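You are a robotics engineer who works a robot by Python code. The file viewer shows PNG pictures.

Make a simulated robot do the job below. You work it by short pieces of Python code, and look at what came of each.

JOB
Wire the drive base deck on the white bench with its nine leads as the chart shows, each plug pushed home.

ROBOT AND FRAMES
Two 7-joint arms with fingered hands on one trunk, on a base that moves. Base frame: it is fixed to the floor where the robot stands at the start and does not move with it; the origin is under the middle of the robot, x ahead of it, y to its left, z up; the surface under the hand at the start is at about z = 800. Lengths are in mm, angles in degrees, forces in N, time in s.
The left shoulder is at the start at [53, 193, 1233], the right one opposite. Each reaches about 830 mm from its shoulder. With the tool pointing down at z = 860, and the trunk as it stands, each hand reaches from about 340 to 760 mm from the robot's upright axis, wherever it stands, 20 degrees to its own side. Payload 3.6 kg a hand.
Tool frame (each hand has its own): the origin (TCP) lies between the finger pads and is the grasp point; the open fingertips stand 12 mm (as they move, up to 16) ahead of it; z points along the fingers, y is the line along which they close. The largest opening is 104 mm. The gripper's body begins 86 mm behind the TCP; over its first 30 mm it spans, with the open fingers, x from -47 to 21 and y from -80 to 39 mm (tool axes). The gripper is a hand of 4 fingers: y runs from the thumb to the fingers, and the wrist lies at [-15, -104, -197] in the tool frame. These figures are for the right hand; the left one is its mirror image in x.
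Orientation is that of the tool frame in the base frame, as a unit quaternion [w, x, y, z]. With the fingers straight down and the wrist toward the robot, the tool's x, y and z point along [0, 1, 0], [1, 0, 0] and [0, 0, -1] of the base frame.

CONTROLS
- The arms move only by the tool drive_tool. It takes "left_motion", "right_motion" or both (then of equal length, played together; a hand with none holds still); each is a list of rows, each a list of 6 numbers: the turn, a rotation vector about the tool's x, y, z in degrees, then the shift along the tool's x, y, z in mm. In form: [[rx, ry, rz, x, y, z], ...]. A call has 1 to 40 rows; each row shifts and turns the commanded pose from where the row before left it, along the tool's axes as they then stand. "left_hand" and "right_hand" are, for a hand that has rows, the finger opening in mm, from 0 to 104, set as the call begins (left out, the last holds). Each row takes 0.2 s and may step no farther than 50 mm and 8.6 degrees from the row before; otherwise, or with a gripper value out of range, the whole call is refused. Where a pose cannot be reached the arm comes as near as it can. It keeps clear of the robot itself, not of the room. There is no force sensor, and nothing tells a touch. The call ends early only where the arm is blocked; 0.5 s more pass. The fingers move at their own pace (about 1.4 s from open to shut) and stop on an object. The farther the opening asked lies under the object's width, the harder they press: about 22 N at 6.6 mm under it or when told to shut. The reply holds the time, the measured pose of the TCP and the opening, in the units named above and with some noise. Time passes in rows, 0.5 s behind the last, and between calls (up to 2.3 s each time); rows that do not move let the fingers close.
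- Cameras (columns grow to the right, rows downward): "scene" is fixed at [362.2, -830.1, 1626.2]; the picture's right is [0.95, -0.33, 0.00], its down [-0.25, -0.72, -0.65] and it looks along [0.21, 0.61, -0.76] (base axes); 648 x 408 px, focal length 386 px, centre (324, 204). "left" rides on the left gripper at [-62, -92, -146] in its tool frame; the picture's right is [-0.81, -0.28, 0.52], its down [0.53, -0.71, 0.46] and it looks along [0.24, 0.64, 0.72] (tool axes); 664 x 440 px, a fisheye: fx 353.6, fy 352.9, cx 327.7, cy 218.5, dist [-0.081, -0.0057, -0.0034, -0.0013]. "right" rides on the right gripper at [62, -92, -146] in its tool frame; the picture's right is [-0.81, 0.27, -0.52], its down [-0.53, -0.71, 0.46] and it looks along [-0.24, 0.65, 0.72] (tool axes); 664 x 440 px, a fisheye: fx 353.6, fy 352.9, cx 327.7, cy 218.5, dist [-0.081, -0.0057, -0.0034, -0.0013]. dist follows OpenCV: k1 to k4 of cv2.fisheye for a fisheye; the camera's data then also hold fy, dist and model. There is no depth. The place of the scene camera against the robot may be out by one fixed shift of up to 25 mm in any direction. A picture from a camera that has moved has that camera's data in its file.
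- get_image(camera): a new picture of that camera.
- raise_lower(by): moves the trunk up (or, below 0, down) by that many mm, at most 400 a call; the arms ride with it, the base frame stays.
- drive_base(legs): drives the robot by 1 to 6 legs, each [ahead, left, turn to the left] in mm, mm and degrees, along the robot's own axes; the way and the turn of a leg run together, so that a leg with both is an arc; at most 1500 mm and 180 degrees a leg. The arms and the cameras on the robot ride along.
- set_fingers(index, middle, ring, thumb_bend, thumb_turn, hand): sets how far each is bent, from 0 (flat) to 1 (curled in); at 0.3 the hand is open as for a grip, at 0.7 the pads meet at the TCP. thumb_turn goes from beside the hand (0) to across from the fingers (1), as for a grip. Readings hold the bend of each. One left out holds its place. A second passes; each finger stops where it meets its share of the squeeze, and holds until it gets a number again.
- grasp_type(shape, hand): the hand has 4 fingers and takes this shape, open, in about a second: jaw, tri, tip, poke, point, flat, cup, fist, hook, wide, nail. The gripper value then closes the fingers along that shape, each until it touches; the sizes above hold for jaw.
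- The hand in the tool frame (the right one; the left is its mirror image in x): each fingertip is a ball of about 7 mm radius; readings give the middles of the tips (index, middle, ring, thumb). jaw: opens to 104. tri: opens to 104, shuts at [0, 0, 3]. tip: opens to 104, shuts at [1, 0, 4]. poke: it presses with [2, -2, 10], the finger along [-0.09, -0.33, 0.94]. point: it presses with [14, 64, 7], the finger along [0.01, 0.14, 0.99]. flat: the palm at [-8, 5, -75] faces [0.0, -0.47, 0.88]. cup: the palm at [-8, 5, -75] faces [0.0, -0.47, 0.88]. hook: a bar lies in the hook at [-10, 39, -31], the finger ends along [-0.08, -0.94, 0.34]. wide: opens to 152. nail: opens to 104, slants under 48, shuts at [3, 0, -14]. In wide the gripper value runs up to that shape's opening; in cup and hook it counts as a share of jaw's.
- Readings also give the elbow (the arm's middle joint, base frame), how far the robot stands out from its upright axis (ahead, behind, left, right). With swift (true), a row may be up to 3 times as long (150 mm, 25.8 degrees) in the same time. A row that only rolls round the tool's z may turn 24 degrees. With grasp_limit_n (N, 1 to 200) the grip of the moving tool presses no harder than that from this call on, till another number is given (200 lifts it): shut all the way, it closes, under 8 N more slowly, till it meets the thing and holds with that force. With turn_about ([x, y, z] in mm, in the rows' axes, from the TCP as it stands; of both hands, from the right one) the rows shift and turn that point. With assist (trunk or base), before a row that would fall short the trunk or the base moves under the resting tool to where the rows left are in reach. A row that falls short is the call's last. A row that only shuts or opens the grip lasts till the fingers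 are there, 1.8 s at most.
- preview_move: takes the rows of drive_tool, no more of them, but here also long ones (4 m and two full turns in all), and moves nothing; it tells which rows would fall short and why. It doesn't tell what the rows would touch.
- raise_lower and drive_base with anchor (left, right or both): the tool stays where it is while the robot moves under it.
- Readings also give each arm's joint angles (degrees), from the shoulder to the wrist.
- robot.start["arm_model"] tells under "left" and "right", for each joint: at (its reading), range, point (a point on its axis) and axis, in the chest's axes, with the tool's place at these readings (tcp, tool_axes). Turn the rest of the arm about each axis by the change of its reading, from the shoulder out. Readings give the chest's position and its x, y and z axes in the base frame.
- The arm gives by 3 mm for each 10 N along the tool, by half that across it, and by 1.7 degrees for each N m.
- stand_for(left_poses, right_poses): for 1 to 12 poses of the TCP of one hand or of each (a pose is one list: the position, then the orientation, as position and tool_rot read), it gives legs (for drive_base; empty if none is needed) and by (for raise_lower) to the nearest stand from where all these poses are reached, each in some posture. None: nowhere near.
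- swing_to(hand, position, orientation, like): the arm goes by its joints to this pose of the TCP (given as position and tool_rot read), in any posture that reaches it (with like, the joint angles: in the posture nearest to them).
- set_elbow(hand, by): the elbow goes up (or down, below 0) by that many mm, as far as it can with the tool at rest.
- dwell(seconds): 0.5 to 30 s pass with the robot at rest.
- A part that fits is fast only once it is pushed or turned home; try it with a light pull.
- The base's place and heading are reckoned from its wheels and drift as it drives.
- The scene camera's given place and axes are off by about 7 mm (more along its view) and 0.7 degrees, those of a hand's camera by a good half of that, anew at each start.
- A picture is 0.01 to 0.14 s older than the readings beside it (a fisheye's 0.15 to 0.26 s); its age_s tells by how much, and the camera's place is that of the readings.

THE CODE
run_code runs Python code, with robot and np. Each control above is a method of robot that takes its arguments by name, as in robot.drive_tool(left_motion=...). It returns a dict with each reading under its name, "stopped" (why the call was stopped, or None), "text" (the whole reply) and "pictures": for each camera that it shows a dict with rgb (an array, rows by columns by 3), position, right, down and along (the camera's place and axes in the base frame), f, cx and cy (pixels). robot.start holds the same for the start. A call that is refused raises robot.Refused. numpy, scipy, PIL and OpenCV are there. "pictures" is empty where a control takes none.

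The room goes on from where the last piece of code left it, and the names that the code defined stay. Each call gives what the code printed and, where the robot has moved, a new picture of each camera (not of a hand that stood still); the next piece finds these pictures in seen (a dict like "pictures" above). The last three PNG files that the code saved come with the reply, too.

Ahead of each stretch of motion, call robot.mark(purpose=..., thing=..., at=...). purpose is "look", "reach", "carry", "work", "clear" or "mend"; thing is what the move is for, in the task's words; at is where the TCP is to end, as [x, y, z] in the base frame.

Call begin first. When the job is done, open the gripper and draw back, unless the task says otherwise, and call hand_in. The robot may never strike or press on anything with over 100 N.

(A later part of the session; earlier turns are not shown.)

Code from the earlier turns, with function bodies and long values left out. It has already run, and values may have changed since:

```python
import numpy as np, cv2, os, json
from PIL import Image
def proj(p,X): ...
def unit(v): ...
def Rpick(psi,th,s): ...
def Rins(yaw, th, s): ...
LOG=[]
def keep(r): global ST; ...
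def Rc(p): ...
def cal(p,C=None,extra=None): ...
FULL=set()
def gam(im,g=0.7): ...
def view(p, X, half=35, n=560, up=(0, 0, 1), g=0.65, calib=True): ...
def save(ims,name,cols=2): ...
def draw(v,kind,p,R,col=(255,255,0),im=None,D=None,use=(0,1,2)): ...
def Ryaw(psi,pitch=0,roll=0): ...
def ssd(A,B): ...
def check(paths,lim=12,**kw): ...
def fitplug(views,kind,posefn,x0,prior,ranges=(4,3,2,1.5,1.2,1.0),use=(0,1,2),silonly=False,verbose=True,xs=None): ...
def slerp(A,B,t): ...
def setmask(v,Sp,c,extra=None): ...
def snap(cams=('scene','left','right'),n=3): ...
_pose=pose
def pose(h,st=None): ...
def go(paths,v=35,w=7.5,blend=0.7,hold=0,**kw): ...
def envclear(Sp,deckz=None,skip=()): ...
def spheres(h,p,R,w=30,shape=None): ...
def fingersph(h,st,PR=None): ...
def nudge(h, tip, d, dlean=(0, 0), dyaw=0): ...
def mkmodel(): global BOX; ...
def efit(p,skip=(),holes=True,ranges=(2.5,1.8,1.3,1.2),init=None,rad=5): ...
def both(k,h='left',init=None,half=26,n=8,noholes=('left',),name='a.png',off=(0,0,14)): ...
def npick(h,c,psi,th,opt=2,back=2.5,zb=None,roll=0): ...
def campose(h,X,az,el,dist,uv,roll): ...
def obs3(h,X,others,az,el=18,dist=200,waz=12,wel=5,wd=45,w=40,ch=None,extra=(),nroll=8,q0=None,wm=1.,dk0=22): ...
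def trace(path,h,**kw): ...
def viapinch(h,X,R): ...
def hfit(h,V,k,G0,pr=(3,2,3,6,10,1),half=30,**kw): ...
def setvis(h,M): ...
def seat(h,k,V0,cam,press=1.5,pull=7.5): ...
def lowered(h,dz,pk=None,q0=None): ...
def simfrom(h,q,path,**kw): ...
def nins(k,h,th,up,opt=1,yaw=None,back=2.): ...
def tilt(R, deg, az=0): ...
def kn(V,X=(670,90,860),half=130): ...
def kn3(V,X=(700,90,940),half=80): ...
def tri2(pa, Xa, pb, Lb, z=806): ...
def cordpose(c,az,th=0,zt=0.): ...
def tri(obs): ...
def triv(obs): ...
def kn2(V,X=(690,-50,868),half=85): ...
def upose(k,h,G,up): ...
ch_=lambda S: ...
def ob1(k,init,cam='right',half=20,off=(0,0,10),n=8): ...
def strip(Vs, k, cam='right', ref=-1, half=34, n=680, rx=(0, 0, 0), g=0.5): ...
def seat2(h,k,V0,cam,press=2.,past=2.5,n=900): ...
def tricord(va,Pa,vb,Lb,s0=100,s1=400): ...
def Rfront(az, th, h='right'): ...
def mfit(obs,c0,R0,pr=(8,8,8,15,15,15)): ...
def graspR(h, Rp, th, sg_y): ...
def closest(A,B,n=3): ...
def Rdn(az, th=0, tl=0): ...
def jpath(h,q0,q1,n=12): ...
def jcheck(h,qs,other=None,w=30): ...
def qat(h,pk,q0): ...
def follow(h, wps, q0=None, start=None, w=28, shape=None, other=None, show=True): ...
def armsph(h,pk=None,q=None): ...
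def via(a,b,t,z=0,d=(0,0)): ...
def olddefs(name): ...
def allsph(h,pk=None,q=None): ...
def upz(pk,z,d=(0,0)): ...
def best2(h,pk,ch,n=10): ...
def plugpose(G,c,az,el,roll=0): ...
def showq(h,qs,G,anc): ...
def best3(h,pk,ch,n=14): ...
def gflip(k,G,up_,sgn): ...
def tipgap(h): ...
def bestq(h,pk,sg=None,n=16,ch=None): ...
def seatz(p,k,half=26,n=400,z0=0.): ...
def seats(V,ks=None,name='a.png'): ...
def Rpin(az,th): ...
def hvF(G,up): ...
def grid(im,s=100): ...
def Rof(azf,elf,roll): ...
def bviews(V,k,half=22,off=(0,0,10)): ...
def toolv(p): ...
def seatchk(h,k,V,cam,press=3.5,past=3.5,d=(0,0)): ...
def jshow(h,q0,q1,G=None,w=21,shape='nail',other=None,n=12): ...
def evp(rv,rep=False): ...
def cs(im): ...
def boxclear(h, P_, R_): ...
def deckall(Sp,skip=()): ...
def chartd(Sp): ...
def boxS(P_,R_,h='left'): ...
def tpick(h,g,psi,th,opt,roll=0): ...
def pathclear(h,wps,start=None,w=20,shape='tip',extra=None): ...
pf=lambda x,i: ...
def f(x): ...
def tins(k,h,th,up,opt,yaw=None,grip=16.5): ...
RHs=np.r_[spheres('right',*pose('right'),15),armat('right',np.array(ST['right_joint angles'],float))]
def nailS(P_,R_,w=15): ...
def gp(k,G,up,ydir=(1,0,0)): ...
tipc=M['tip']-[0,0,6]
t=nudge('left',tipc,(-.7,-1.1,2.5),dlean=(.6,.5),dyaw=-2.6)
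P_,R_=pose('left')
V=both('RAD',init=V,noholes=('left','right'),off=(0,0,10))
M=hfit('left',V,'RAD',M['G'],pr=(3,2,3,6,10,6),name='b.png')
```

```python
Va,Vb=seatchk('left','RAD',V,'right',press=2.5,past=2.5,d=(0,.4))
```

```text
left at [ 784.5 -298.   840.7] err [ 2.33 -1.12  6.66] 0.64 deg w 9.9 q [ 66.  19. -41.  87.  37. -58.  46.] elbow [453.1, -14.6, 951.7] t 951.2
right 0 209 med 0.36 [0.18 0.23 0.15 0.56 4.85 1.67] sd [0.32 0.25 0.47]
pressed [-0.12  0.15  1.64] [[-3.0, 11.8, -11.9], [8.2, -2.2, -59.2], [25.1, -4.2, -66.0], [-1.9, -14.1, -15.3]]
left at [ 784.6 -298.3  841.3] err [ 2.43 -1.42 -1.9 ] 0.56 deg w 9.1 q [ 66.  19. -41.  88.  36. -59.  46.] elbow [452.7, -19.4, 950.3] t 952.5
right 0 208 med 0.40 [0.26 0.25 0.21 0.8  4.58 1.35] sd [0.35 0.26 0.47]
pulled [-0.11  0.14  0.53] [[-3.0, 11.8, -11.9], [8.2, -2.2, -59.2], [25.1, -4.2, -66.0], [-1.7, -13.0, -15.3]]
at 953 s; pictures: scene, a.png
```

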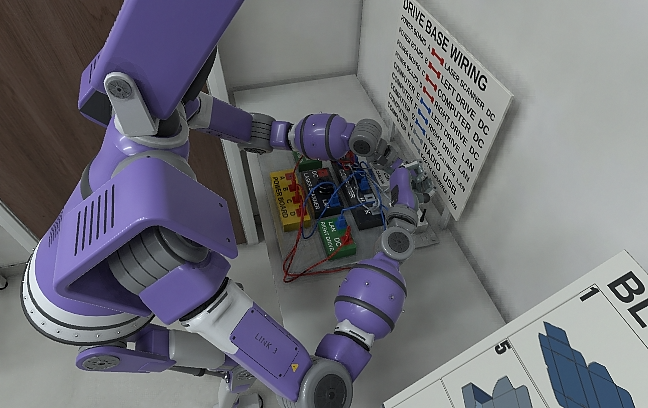

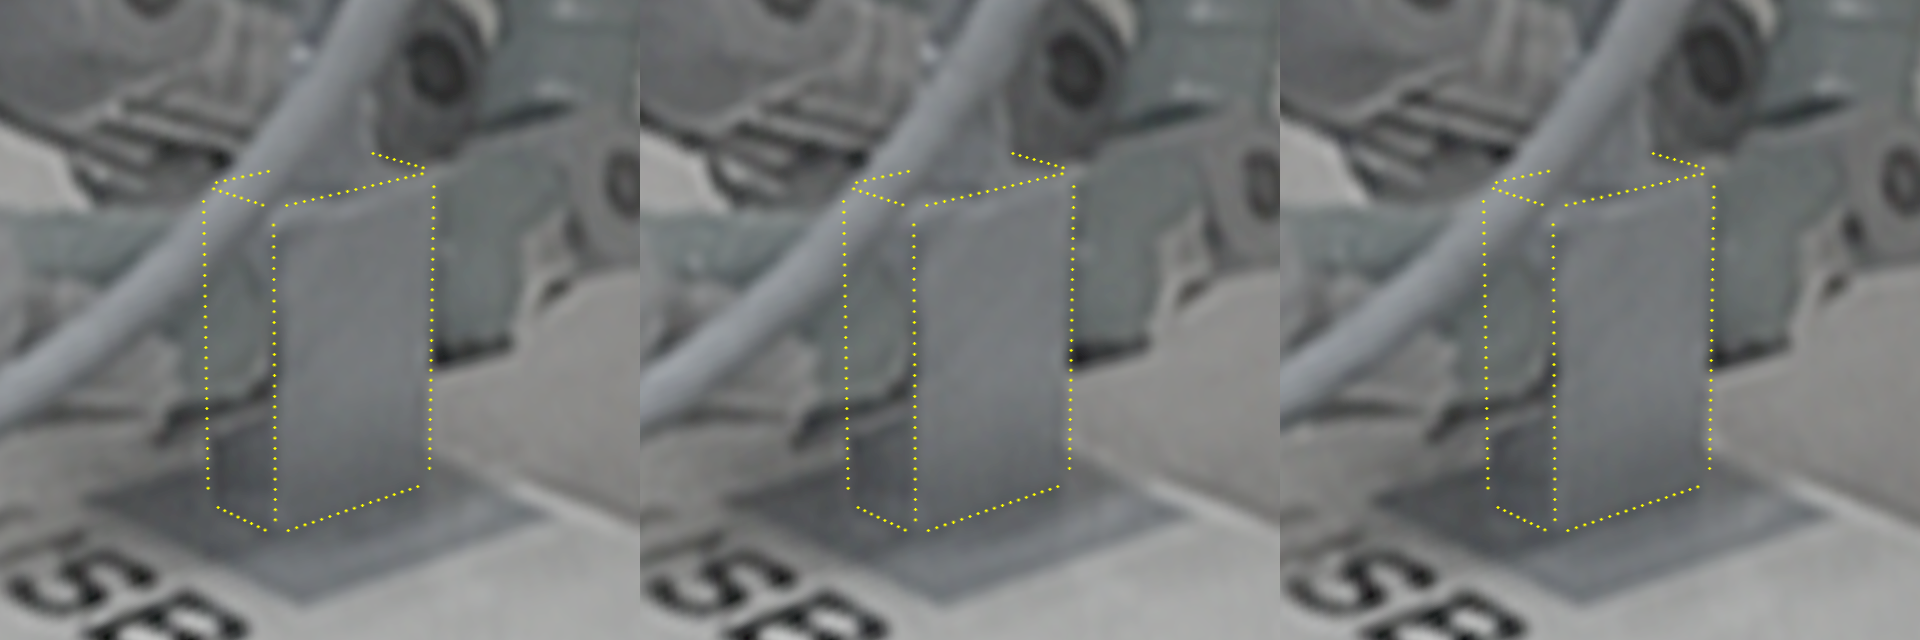

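```python
FULL.add('RAD');mkmodel()
robot.mark(purpose='clear',thing='grey plug in RADIO',at=[752,-150,950])
P_,R_=pose('left');Pa_=_pose('left')[0];go({'left':[(np.r_[P_[:2],Pa_[2]],R_)]},v=3,hold=2,left_hand=25,grasp_limit_n=200)
cur=pose('left');b1=upz(cur,22,(-2,20));b2=upz(cur,62,(-14,52));Rb=Rpick(-25,14,1);b3=(np.array([748,-130,950.]),slerp(cur[1],Rb,.5))
print(Rb[:,1],pathclear('left',[b1,b2,b3],w=25,shape='nail'));follow('left',[b1,b2,b3],w=25,shape='nail',other=RHs)
go({'left':[b1,b2]},v=16)
V13=snap(n=8)
save([view(V13['scene'],[740,-130,870],200,900,g=.8),view(V13['right'],[770,-250,870],90,900)],'a.png')
```

```text
left at [ 781.2 -297.9  841.5] err [-0.97 -1.02  0.2 ] 0.46 deg w 25.6 q [ 65.  19. -41.  88.  36. -59.  46.] elbow [450.2, -19.0, 951.8] t 954.3
[ 0.42  0.91 -0.  ] [[12 12 11 11 13 16 20 24 27 30 34 37 41 44 48 52 56 59 62 63 63]
 [23 23 23 24 26 29 33 37 41 45 48 51 55 58 62 65 69 73 75 76 76]
 [ 3  3  3  4 11 20 28 34 32 31 34 40 42 45 51 56 62 64 66 67 67]]
n 10 err 0.1 margin 20 {'back': 47, 'chart': 9, 'bench': 45, 'deck': 3} body 207 other 11 q [ 67  35 -31 115  28 -95  76] elbow [435.  65. 986.]
left at [ 768.5 -246.6  902.9] err [ 0.33 -1.72 -0.4 ] 0.44 deg w 24.8 q [ 67.  28. -37.  99.  44. -67.  48.] elbow [451.2, 27.9, 973.1] t 956.2
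at 956 s; pictures: scene, left, a.png
```

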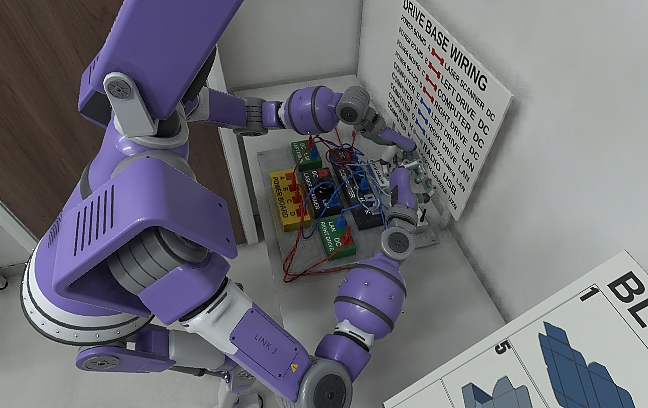

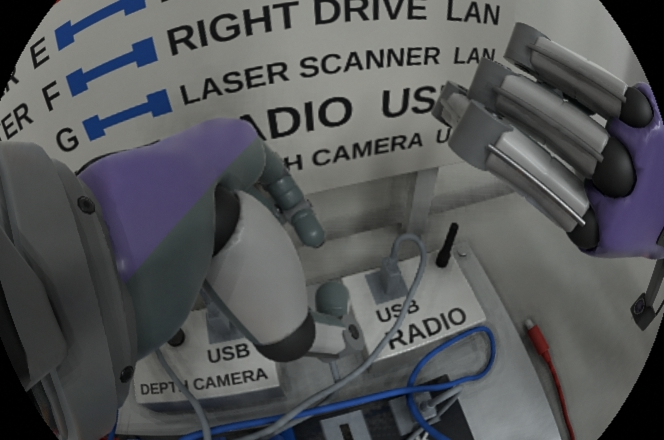

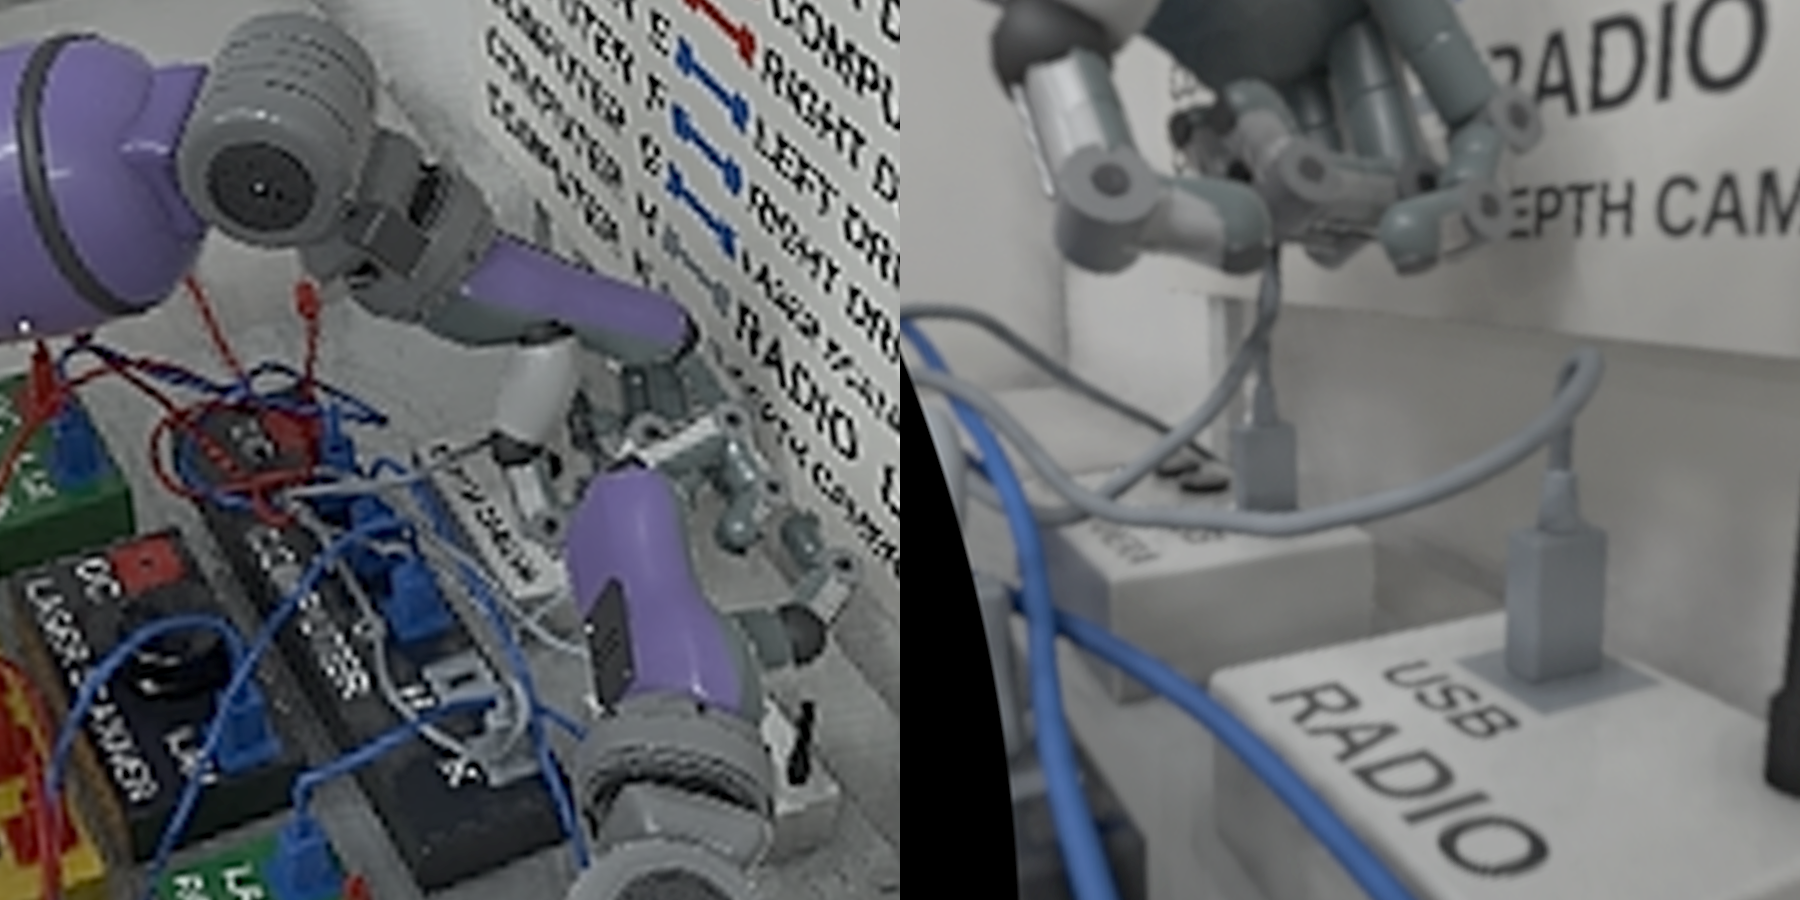

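```python
cur=pose('left');Rb=Rpick(-75,25,1);t=(np.array([755,-45,935.]),Rpick(-75,0,1)@np.eye(3));print(t[1].round(2))
t=(np.array([752,-40,930.]),Rins(-25,70,-1));print(t[1].round(2))
robot.mark(purpose='reach',thing='grey lead plug for COMPUTER H',at=[790,-30,830])
wps=[via(cur,t,.35,z=38),t];print(pathclear('left',wps,w=25,shape='nail'));follow('left',wps,w=25,shape='nail',other=RHs)
go({'left':wps},v=32)
V14=snap(('left','scene'),10);efit(V14['left'],holes=False)
Image.fromarray(cv2.resize(gam(V14['left']['rgb'],.7),None,fx=2.5,fy=2.5,interpolation=cv2.INTER_CUBIC)).save('a.png')
save([grid(view(V14['scene'],[740,-90,850],170,1000,g=.8)['rgb'])],'b.png',1)
```

```text
[[-0.26  0.97  0.  ]
 [ 0.97  0.26  0.  ]
 [ 0.    0.   -1.  ]]
[[ 0.4   0.91 -0.14]
 [ 0.85 -0.42 -0.31]
 [-0.34  0.   -0.94]]
[[26 26 26 27 28 30 31 33 35 36 37 38 39 40 41 42 43 43 43]
 [39 39 39 38 38 37 37 37 36 36 36 36 35 36 36 36 36 36 36]
 [35 35 35 36 41 49 56 62 65 64 64 59 57 59 64 72 79 82 82]]
n 9 err 0.1 margin 41 {'chart': 22, 'deck': 35} body 228 other 65 q [ 71  49 -27  85  81 -74  -4] elbow [ 416.  122. 1034.]
left at [752.9 -41.2 928.8] err [ 0.9 -1.2 -1.2] 0.44 deg w 24.8 q [ 70.  48. -26.  85.  80. -75.  -3.] elbow [417.9, 121.7, 1032.1] t 958.4
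left 0 827 med 0.32 [-0.69 -0.12  0.48 -1.58 -1.52 -1.19] sd [0.35 0.28 0.3 ]
at 958 s; pictures: scene, left, a.png, b.png
```

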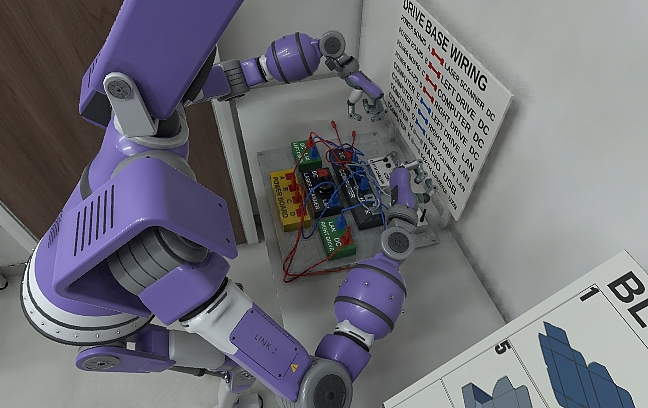

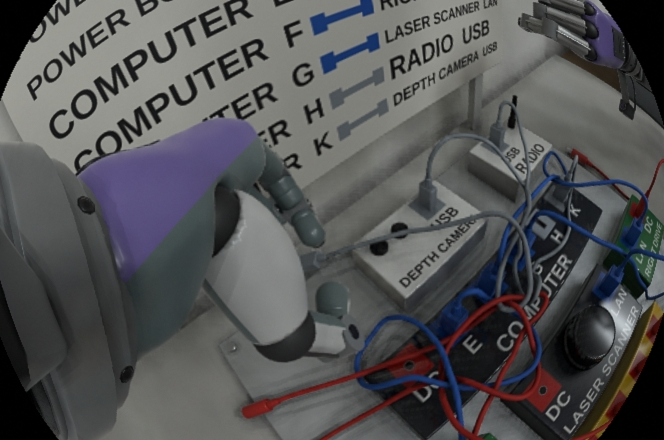

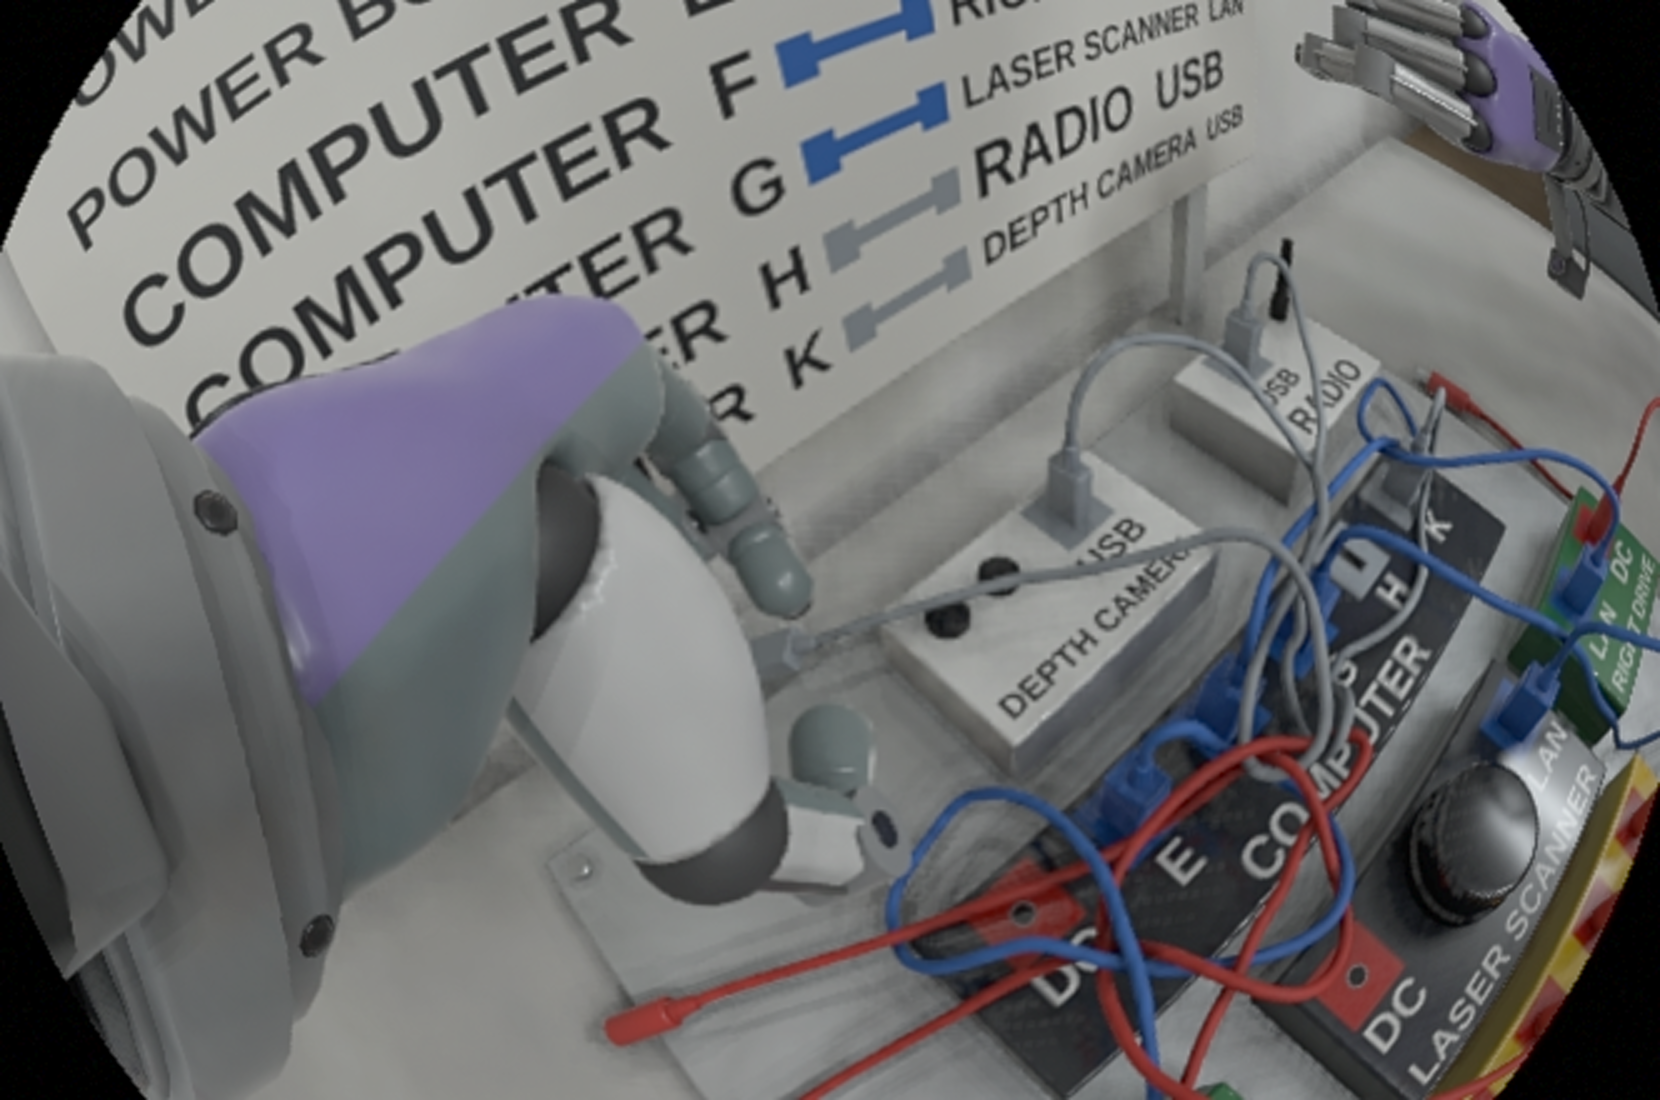

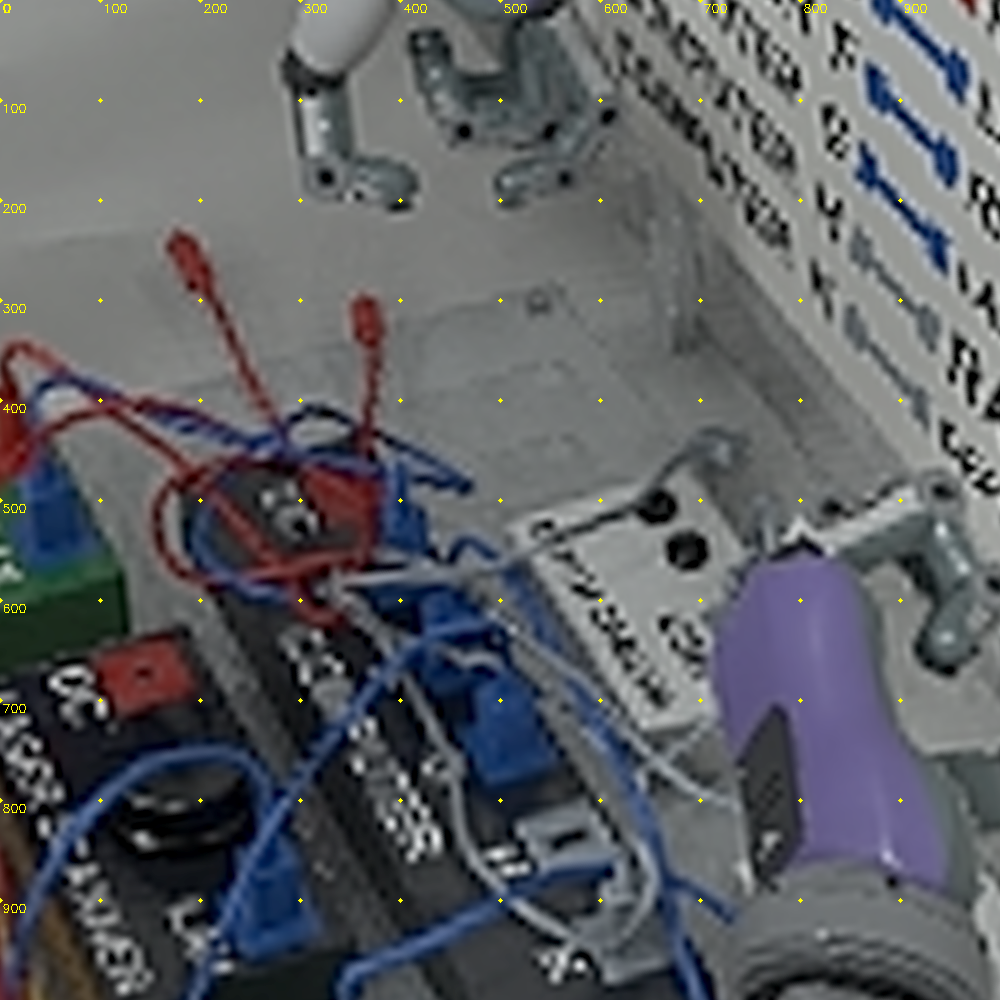

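```python
p7=cal(V14['left'],extra=V14['left']['pnp'])
va=view(p7,[790,-95,845],85,950,calib=False,g=.7);vb=view(V14['scene'],[790,-95,845],95,950,g=.9)
save([grid(cs(va['rgb'])),grid(cs(vb['rgb']))],'a.png')
```

```text
at 958 s; pictures: a.png
```

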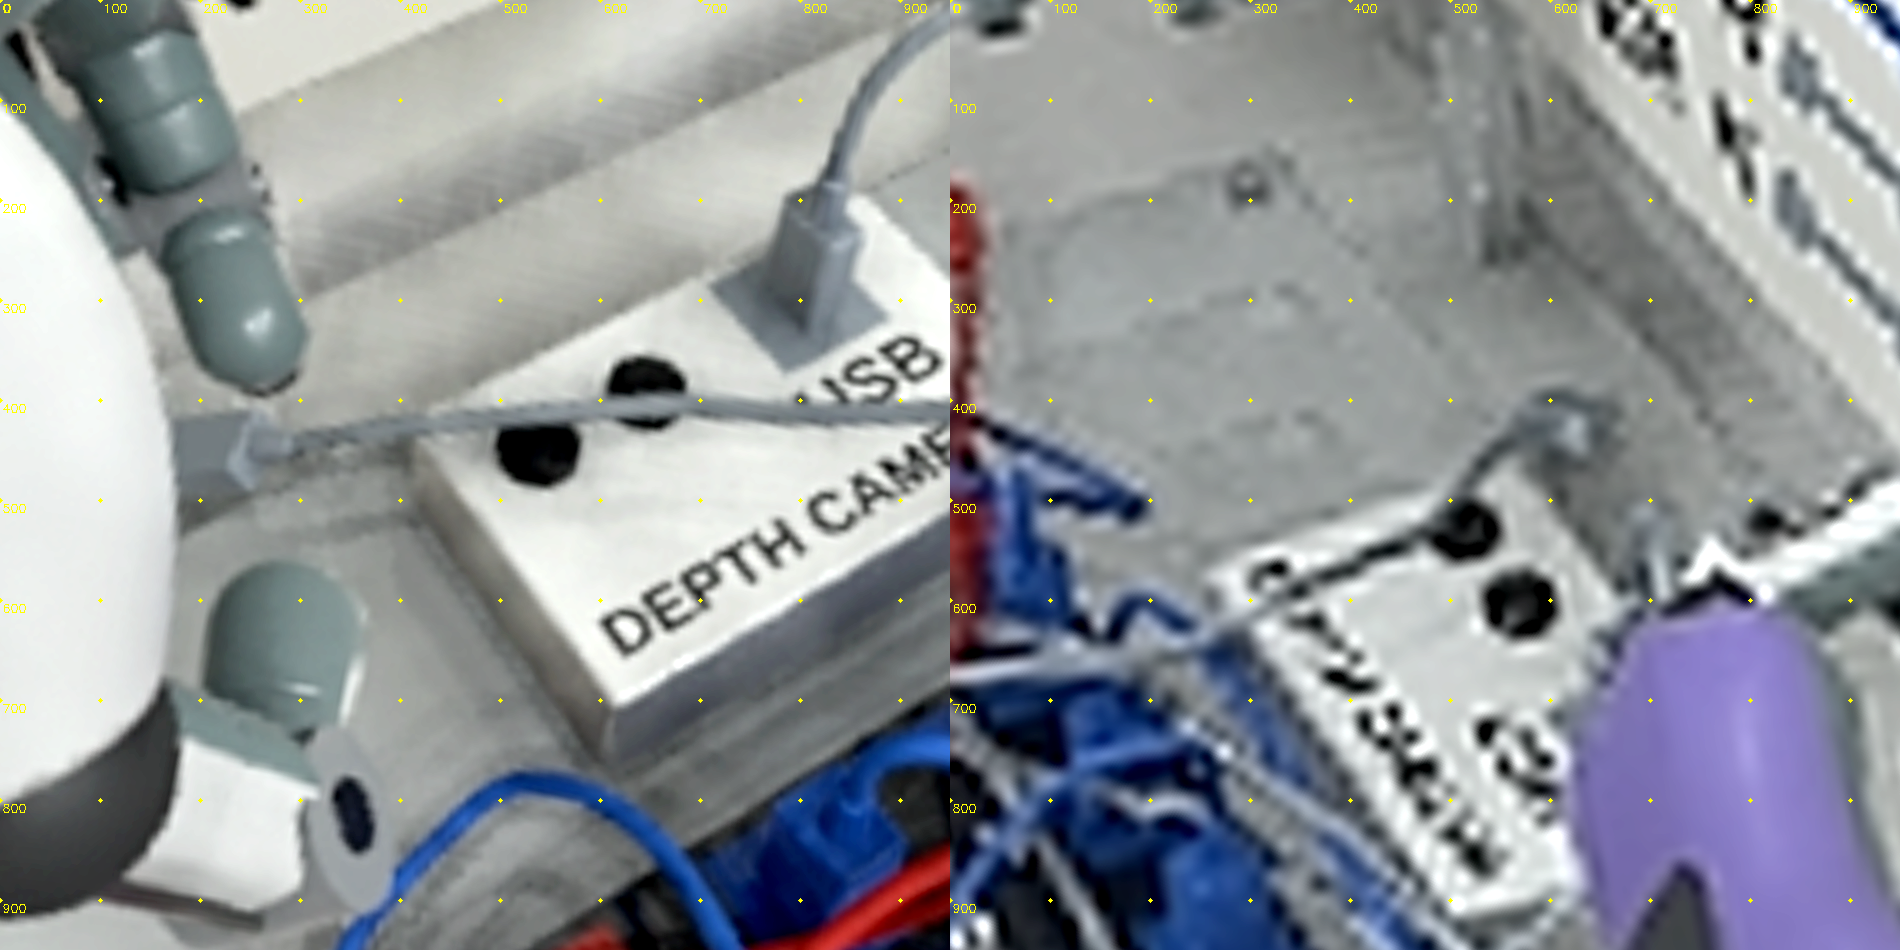

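```python
T=tricord(va,[(250,447),(295,443),(360,432),(430,423),(520,415),(600,407),(680,405),(760,410),(860,412),(940,412)],vb,[(640,440),(600,405),(565,428),(530,468),(495,520),(440,548),(360,582),(270,632),(180,660),(80,668),(0,675)]);print(T)
c0=T[0,:3]+12.5*unit(T[0,:3]-T[1,:3])
vA=view(p7,T[0,:3],26,700,calib=False,g=.7);vB=view(V14['scene'],T[0,:3],26,700,g=.9)
save([grid(cs(vA['rgb'])),grid(cs(vB['rgb']))],'a.png')
```

```text
[[ 831.8  -70.5  824.     0.5]
 [ 824.2  -76.8  829.3    0.4]
 [ 814.7  -86.1  836.5    0.8]
 [ 804.9  -95.5  843.1    0.4]
 [ 793.  -107.1  850.1    0.6]
 [ 783.1 -117.1  855.8    0.8]
 [ 772.2 -125.4  862.2    0.4]
 [ 760.7 -132.3  868.4    0.3]
 [ 747.5 -140.2  876.7    0.5]
 [ 737.8 -146.4  882.8    1.1]]
at 958 s; pictures: a.png
```

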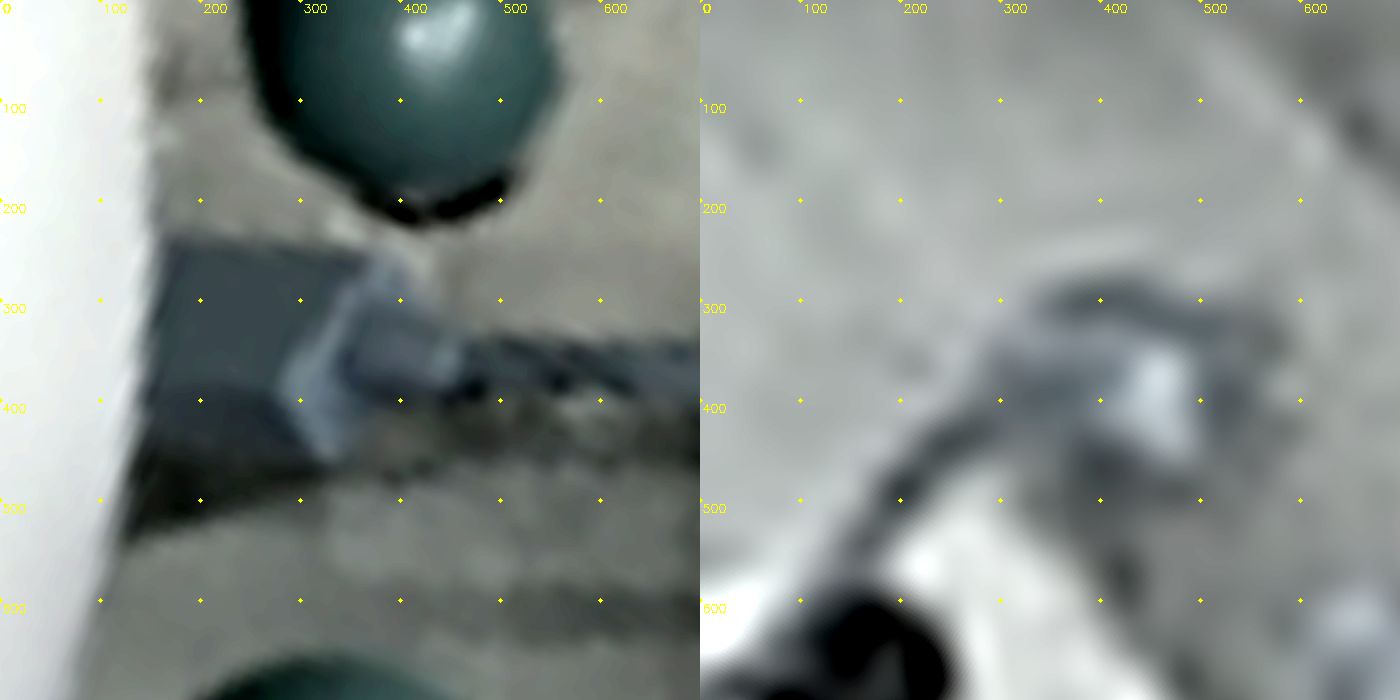

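```python
setmask(vA,fingersph('left',V14['left']['st'],toolv(V14['left'])),c0);vB['sil']=True;vB['wt']=.5
xP=fitplug([vA,vB],'USB',pf,np.r_[840,-63,817.5,42,29,0],(2,2,2,5,5,20),ranges=(3,2,1.5,1.2,1,1),use=(0,2))
save([draw(dict(w,rgb=cs(w['rgb'])),'USB',*pf(xP,0)[:2]) for w in (vA,vB)],'a.png')
cP=xP[:3];RP=Ryaw(*xP[3:]);g=cP-6.5*RP[:,0];CU=np.c_[T[2:,:3],np.full(len(T)-2,2.3)]
for shape in ('nail','tip'):
  for th in (34,40,46):
    for roll in (-8,0,8):
        pk=npick('left',g,xP[3],th,opt=1,back=0,zb=g[2],roll=roll) if shape=='nail' else tpick('left',g,xP[3],th,1,roll)
        Sp=nailS(*pk,24) if shape=='nail' else spheres('left',*pk,24,'tip')
        print(shape,th,roll,'chart',chartd(Sp),chartd(boxS(*pk)),'back',envclear(Sp)['back'],deckall(Sp),'cord',round(ssd(Sp,CU)),'cam',Sp[-1,:3].round())
```

```text
x [841.13 -65.2  814.41  37.06  35.03   2.65] 
sd [0.41 0.2  0.59 0.87 0.68 1.61] inl [102, 83] med res 0.29
nail 34 -8 chart -1 0 back 23 {'mod': (10, 12)} cord 6 cam [671. -60. 884.]
nail 34 0 chart -6 0 back 19 {'mod': (10, 12), 'E': (13, 16)} cord 6 cam [677. -68. 898.]
nail 34 8 chart -11 0 back 16 {'mod': (10, 12), 'E': (13, 16)} cord 7 cam [685. -78. 911.]
nail 40 -8 chart 4 6 back 26 {'mod': (6, 12), 'E': (12, 16)} cord 1 cam [666. -66. 870.]
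nail 40 0 chart -1 0 back 22 {'mod': (6, 12), 'E': (10, 16)} cord 1 cam [671. -73. 885.]
nail 40 8 chart -5 0 back 19 {'mod': (5, 12), 'E': (5, 16)} cord 2 cam [677. -81. 897.]
nail 46 -8 chart 9 13 back 28 {'mod': (-6, 16), 'E': (9, 14)} cord -4 cam [663. -72. 856.]
nail 46 0 chart 5 5 back 25 {'mod': (1, 12), 'E': (6, 16)} cord -4 cam [666. -77. 870.]
nail 46 8 chart 1 0 back 22 {'mod': (0, 12), 'E': (4, 16)} cord -2 cam [671. -83. 883.]
tip 34 -8 chart 5 11 back 36 {} cord 13 cam [659. -66. 897.]
tip 34 0 chart 4 2 back 32 {} cord 12 cam [667. -75. 911.]
tip 34 8 chart -3 0 back 27 {} cord 13 cam [675. -86. 924.]
tip 40 -8 chart 8 19 back 36 {'mod': (14, 5)} cord 6 cam [654. -73. 882.]
tip 40 0 chart 7 10 back 36 {'mod': (14, 5)} cord 5 cam [660. -81. 896.]
tip 40 8 chart 3 1 back 31 {'mod': (14, 9), 'E': (17, 13)} cord 6 cam [667. -90. 909.]
tip 46 -8 chart 11 26 back 36 {'mod': (4, 13), 'E': (6, 11)} cord -1 cam [649. -79. 866.]
tip 46 0 chart 10 18 back 36 {'mod': (10, 5), 'E': (12, 11)} cord -1 cam [654. -85. 880.]
tip 46 8 chart 10 9 back 36 {'mod': (8, 9), 'E': (15, 13)} cord -1 cam [659. -93. 893.]
at 958 s; pictures: a.png
```

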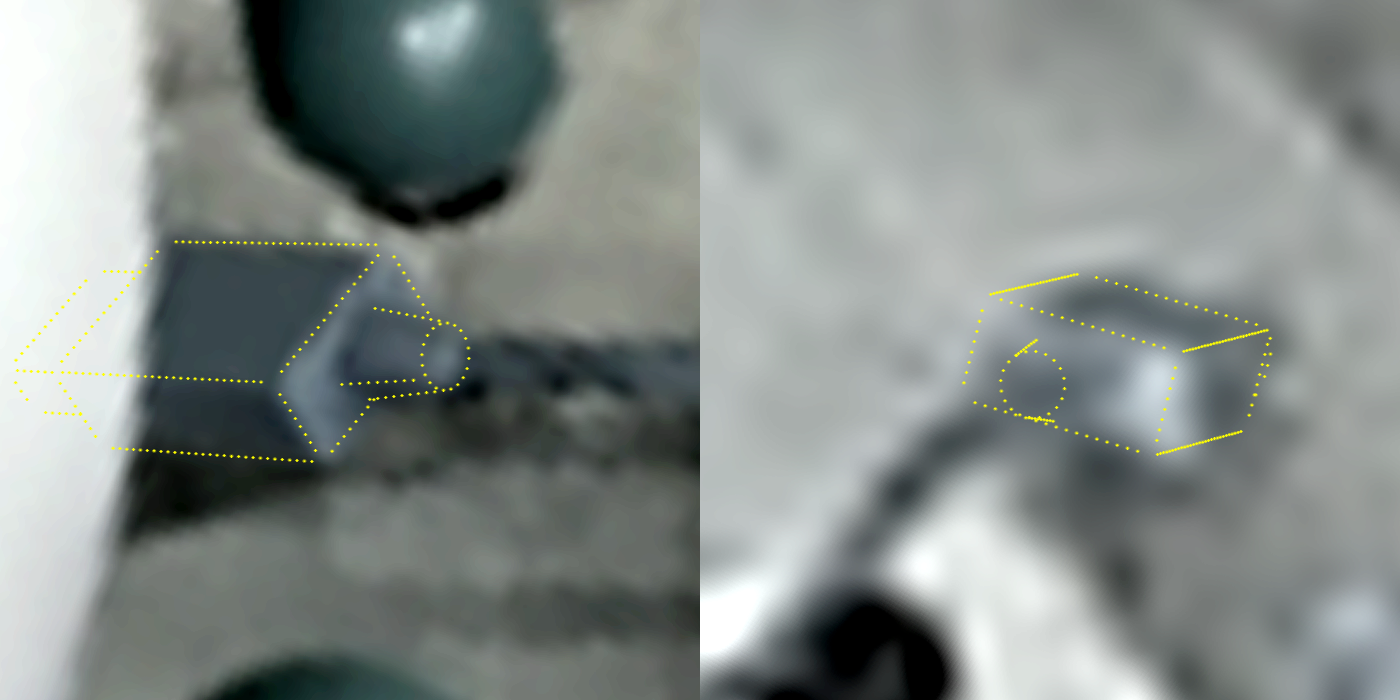

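```python
cP=np.array([840.5,-64.8,815.5]);RP=Ryaw(38,34,2);g=cP-6.5*RP[:,0]
pk=tpick('left',g,38,42,1,-2);pre=(pk[0]-32*pk[1][:,2]+[0,0,3],pk[1]);pre2=(pk[0]-75*pk[1][:,2]+[-5,5,18],pk[1]);cur=pose('left')
wps=[via(cur,pre2,.6,z=8),pre2,pre]
q,_,_,_=follow('left',wps,w=27,shape='tip');print(pathclear('left',wps+[pk],w=27,extra=CU));follow('left',[pk],q0=q,start=pre,w=27,shape='tip')
robot.mark(purpose='reach',thing='grey lead plug for COMPUTER H',at=pk[0].round().tolist())
keep(robot.grasp_type(shape='tip',hand='left'))
if check({'left':wps},lim=3):
    go({'left':wps},v=26,left_hand=27)
    V15=snap(('left','scene'),10);efit(V15['left'],holes=False,init=V14['left']['pnp']);p8=cal(V15['left'],extra=V15['left']['pnp'])
    vB=view(p8,cP,26,700,calib=False,g=.7);Pv,Rv=toolv(V15['left']);setmask(vB,fingersph('left',V15['left']['st'],(Pv,Rv)),cP)
    xP2=fitplug([vA,vB],'USB',pf,np.r_[cP,38,34,2],(2,2,2,5,5,20),ranges=(3,2,1.5,1.2,1,1),use=(0,2))
    save([draw(dict(w,rgb=cs(w['rgb'])),'USB',*pf(xP2,0)[:2]) for w in (vA,vB)],'a.png');print(Pv-_pose('left')[0])
```

```text
n 13 err 0.0 margin 36 {'back': 52, 'chart': 12, 'bench': 35, 'deck': 14} body 248 other 999 q [ 65  42 -46  97  24 -48 -17] elbow [413.  90. 989.]
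[[43 43 43 43 43 43 44 44 45 45 46 47 47 46 46 45 45 45 44 44 41 36 31 24 15  8  6  7  7]
 [36 36 36 36 37 37 38 39 39 40 41 42 43 44 46 48 50 52 54 56 57 54 47 39 30 23 17 15 15]
 [69 69 69 68 66 65 64 63 63 62 62 62 62 61 59 57 56 51 47 43 37 29 24 16 15 15 14 13 13]
 [87 87 86 84 81 78 75 72 69 67 64 62 59 56 53 49 46 42 39 36 33 27 21 14 11 12  6  4  4]]
n 3 err 0.1 margin 48 {'back': 35, 'chart': 9, 'bench': 8, 'deck': 13} body 245 other 999 q [ 65  40 -47  89  25 -42 -20] elbow [418.  82. 986.]
left max err 0.0 q end [ 65.  42. -46.  97.  24. -48. -17.] elbow [413.  90. 989.] wrist [ 654.  -70. 1001.]
  clear {'left': 211, 'door': 111, 'back': 29, 'chart': 9, 'poster': 574, 'bench': 34, 'deck': 18} q6 max 75 worst elbow y 161
rows 13 between arms 126
left at [816.7 -81.6 846.3] err [-0.27  0.42 -2.2 ] 0.44 deg w 23.7 q [ 64.  42. -46.  97.  24. -48. -18.] elbow [414.5, 89.3, 986.7] t 963.1
left 0 325 med 0.40 [ 0.34 -0.12  0.07  0.22 -1.33  0.13] sd [0.14 0.17 0.15]
x [841.44 -65.55 813.84  38.48  33.82   1.61] 
sd [0.16 0.12 0.12 0.71 0.26 0.6 ] inl [102, 76] med res 0.37
[-0.74 -0.94  1.01]
at 963 s; pictures: scene, left, a.png
```

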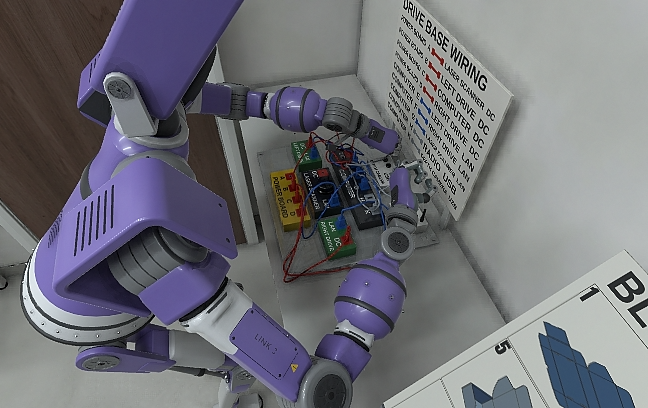

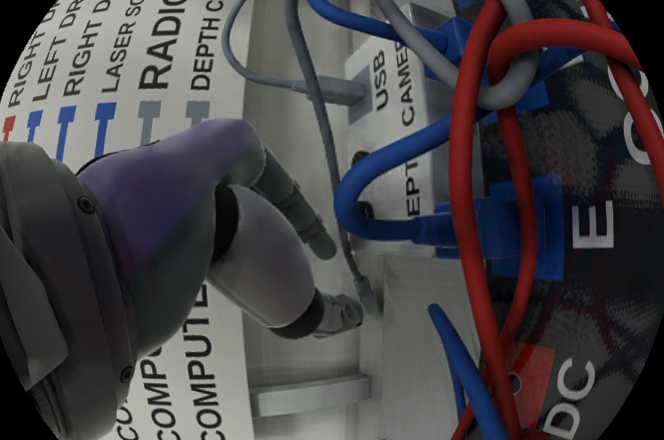

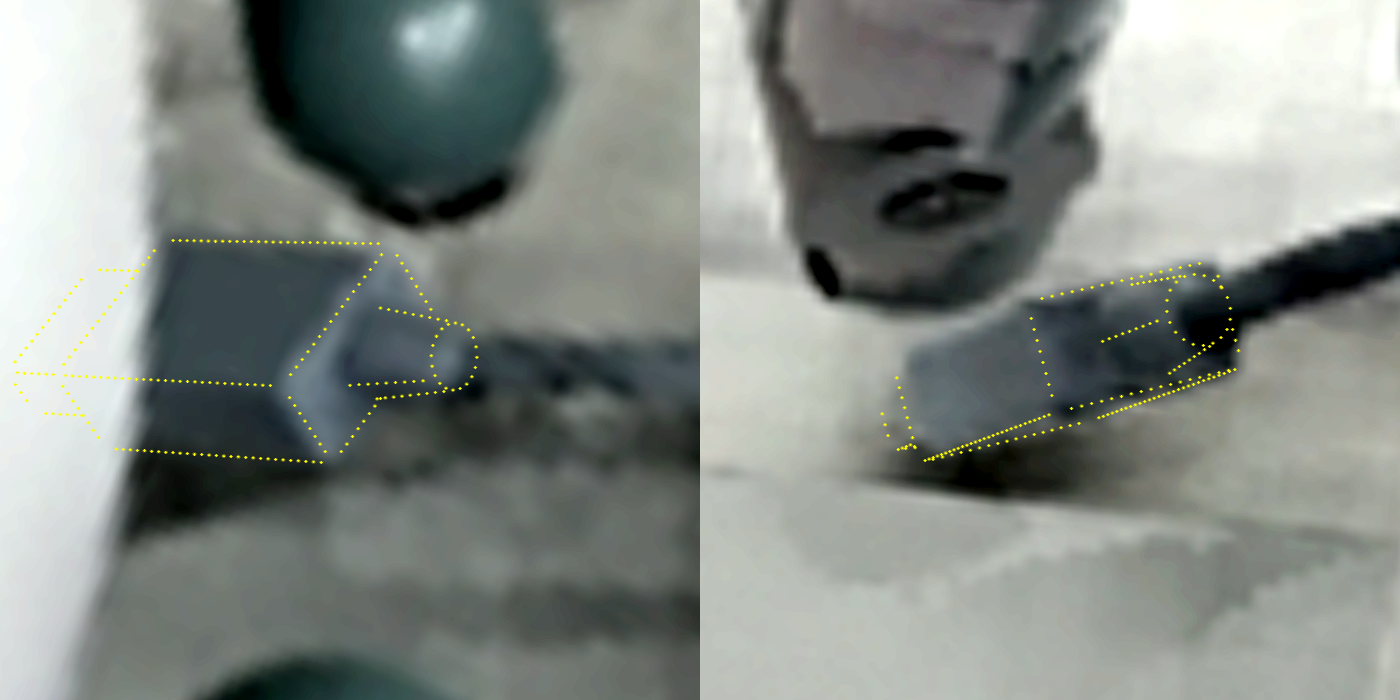

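```python
cP=xP2[:3];RP=Ryaw(*xP2[3:]);off=Pv-_pose('left')[0];g=cP-6.5*RP[:,0]
pk=tpick('left',g-off*.7,38.5,41,1,0);pk=(pk[0]+pk[1]@[0,.9,0],pk[1]);print(g,chartd(spheres('left',*pk,24,'tip')),chartd(boxS(*pk)),deckall(spheres('left',*pk,24,'tip')))
go({'left':[(pk[0]-14*pk[1][:,2],pk[1]),pk]},v=9,w=3,blend=.5)
V16=snap(('left','scene'),10);efit(V16['left'],holes=False,init=V15['left']['pnp']);p9=cal(V16['left'],extra=V16['left']['pnp']);Pv,Rv=toolv(V16['left'])
vC=view(p9,cP,26,700,calib=False,g=.6);im=draw(dict(vC,rgb=cs(vC['rgb'])),'USB',cP,RP);F=np.array(ST['left_fingertips'])
for t in np.linspace(0,1,15): u=proj(vC,Pv+Rv@(F[0]*t+F[3]*(1-t)));cv2.circle(im,(int(u[0]),int(u[1])),3,(255,0,0),-1)
print('tips in plug frame',[(RP.T@(Pv+Rv@F[i]-cP)).round(1) for i in (0,3)],Pv-_pose('left')[0]);save([im,cs(vC['rgb'])],'a.png')
```

```text
[837.21 -68.91 817.46] 8 9 {'mod': (13, 9), 'E': (15, 13)}
left at [836.3 -73.5 817.4] err [-0.19 -3.11 -2.  ] 0.42 deg w 23.7 q [ 67.  39. -49.  87.  26. -44. -21.] elbow [427.4, 79.1, 988.2] t 964.6
left 0 319 med 0.30 [ 0.01  0.12  0.09 -0.59 -0.11  1.5 ] sd [0.06 0.07 0.06]
tips in plug frame [array([ -7.5, -22.2,  -1.4]), array([-6.8, 20.3, -2.8])] [-1.71  0.42  1.8 ]
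at 965 s; pictures: scene, left, a.png
```

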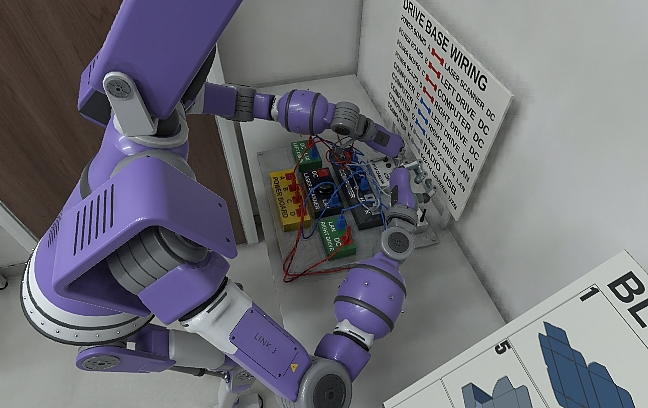

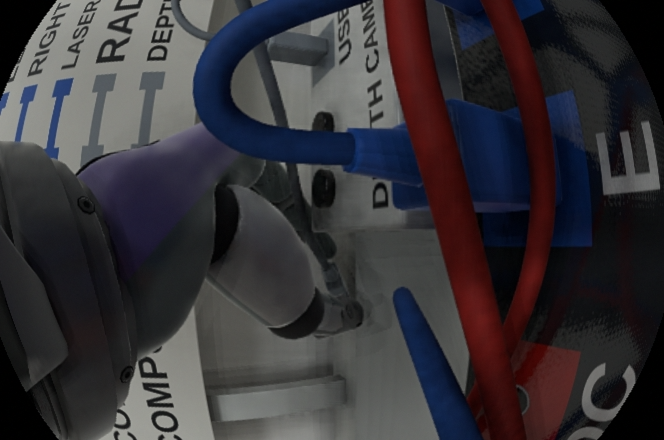

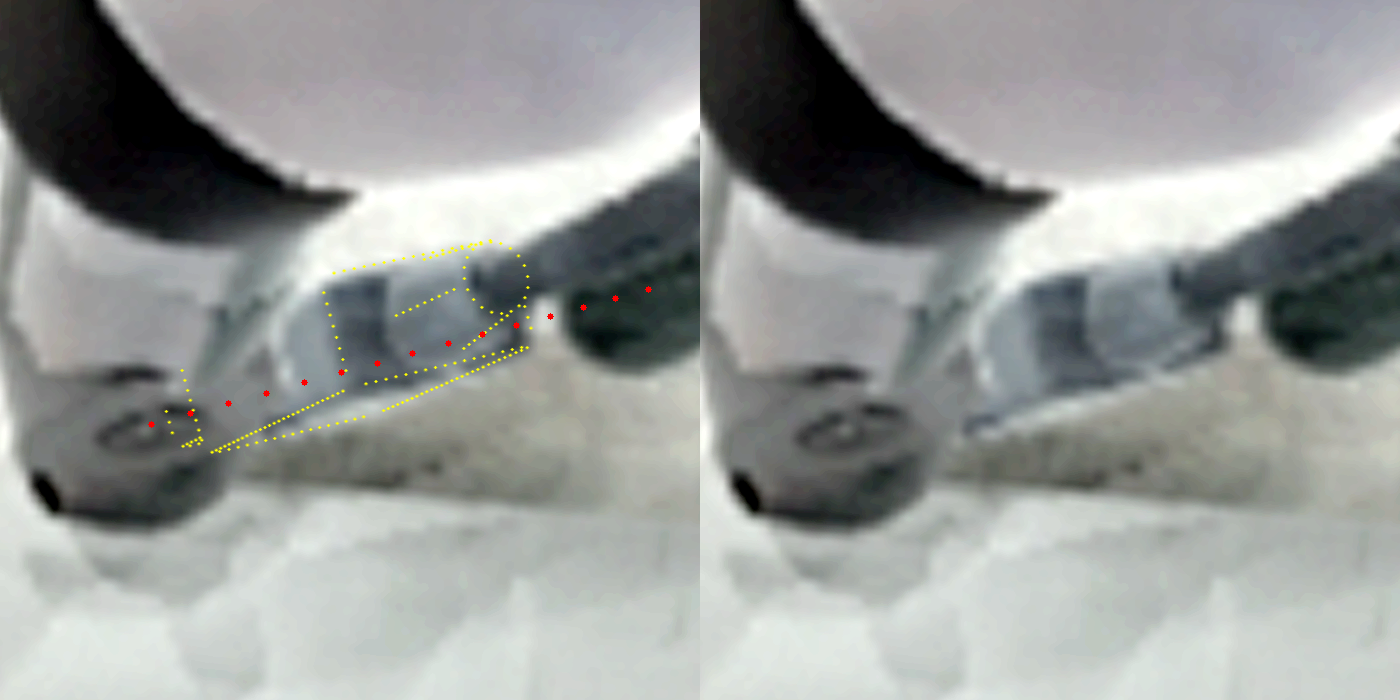

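```python
P_,R_=pose('left');go({'left':[(P_+RP@[.3,1.,1.9],R_)]},v=3,hold=1)
def tipview(V,c,Rp,init):
    efit(V['left'],holes=False,init=init);p9=cal(V['left'],extra=V['left']['pnp']);Pv,Rv=toolv(V['left'])
    vC=view(p9,c,26,700,calib=False,g=.6);im=draw(dict(vC,rgb=cs(vC['rgb'])),'USB',c,Rp);F=np.array(ST['left_fingertips'])
    for t in np.linspace(0,1,15): u=proj(vC,Pv+Rv@(F[0]*t+F[3]*(1-t)));cv2.circle(im,(int(u[0]),int(u[1])),3,(255,0,0),-1)
    print('tips in plug frame',[(Rp.T@(Pv+Rv@F[i]-c)).round(1) for i in (0,3)],Pv-_pose('left')[0]);save([im,cs(vC['rgb'])],'a.png');return Pv,Rv
V17=snap(('left',),10);Pv,Rv=tipview(V17,cP,RP,V16['left']['pnp'])
```

```text
left at [837.2 -70.  819.8] err [ 0.26 -1.18 -1.03] 0.39 deg w 23.7 q [ 67.  39. -49.  87.  27. -44. -21.] elbow [425.7, 76.7, 990.2] t 965.5
left 0 337 med 0.36 [-0.06  0.11 -0.03 -0.37 -0.21  0.01] sd [0.06 0.06 0.08]
tips in plug frame [array([ -4.8, -20.7,  -0.3]), array([-4.1, 21.7, -1.7])] [-1.22 -0.18 -1.13]
at 966 s; pictures: scene, a.png
```

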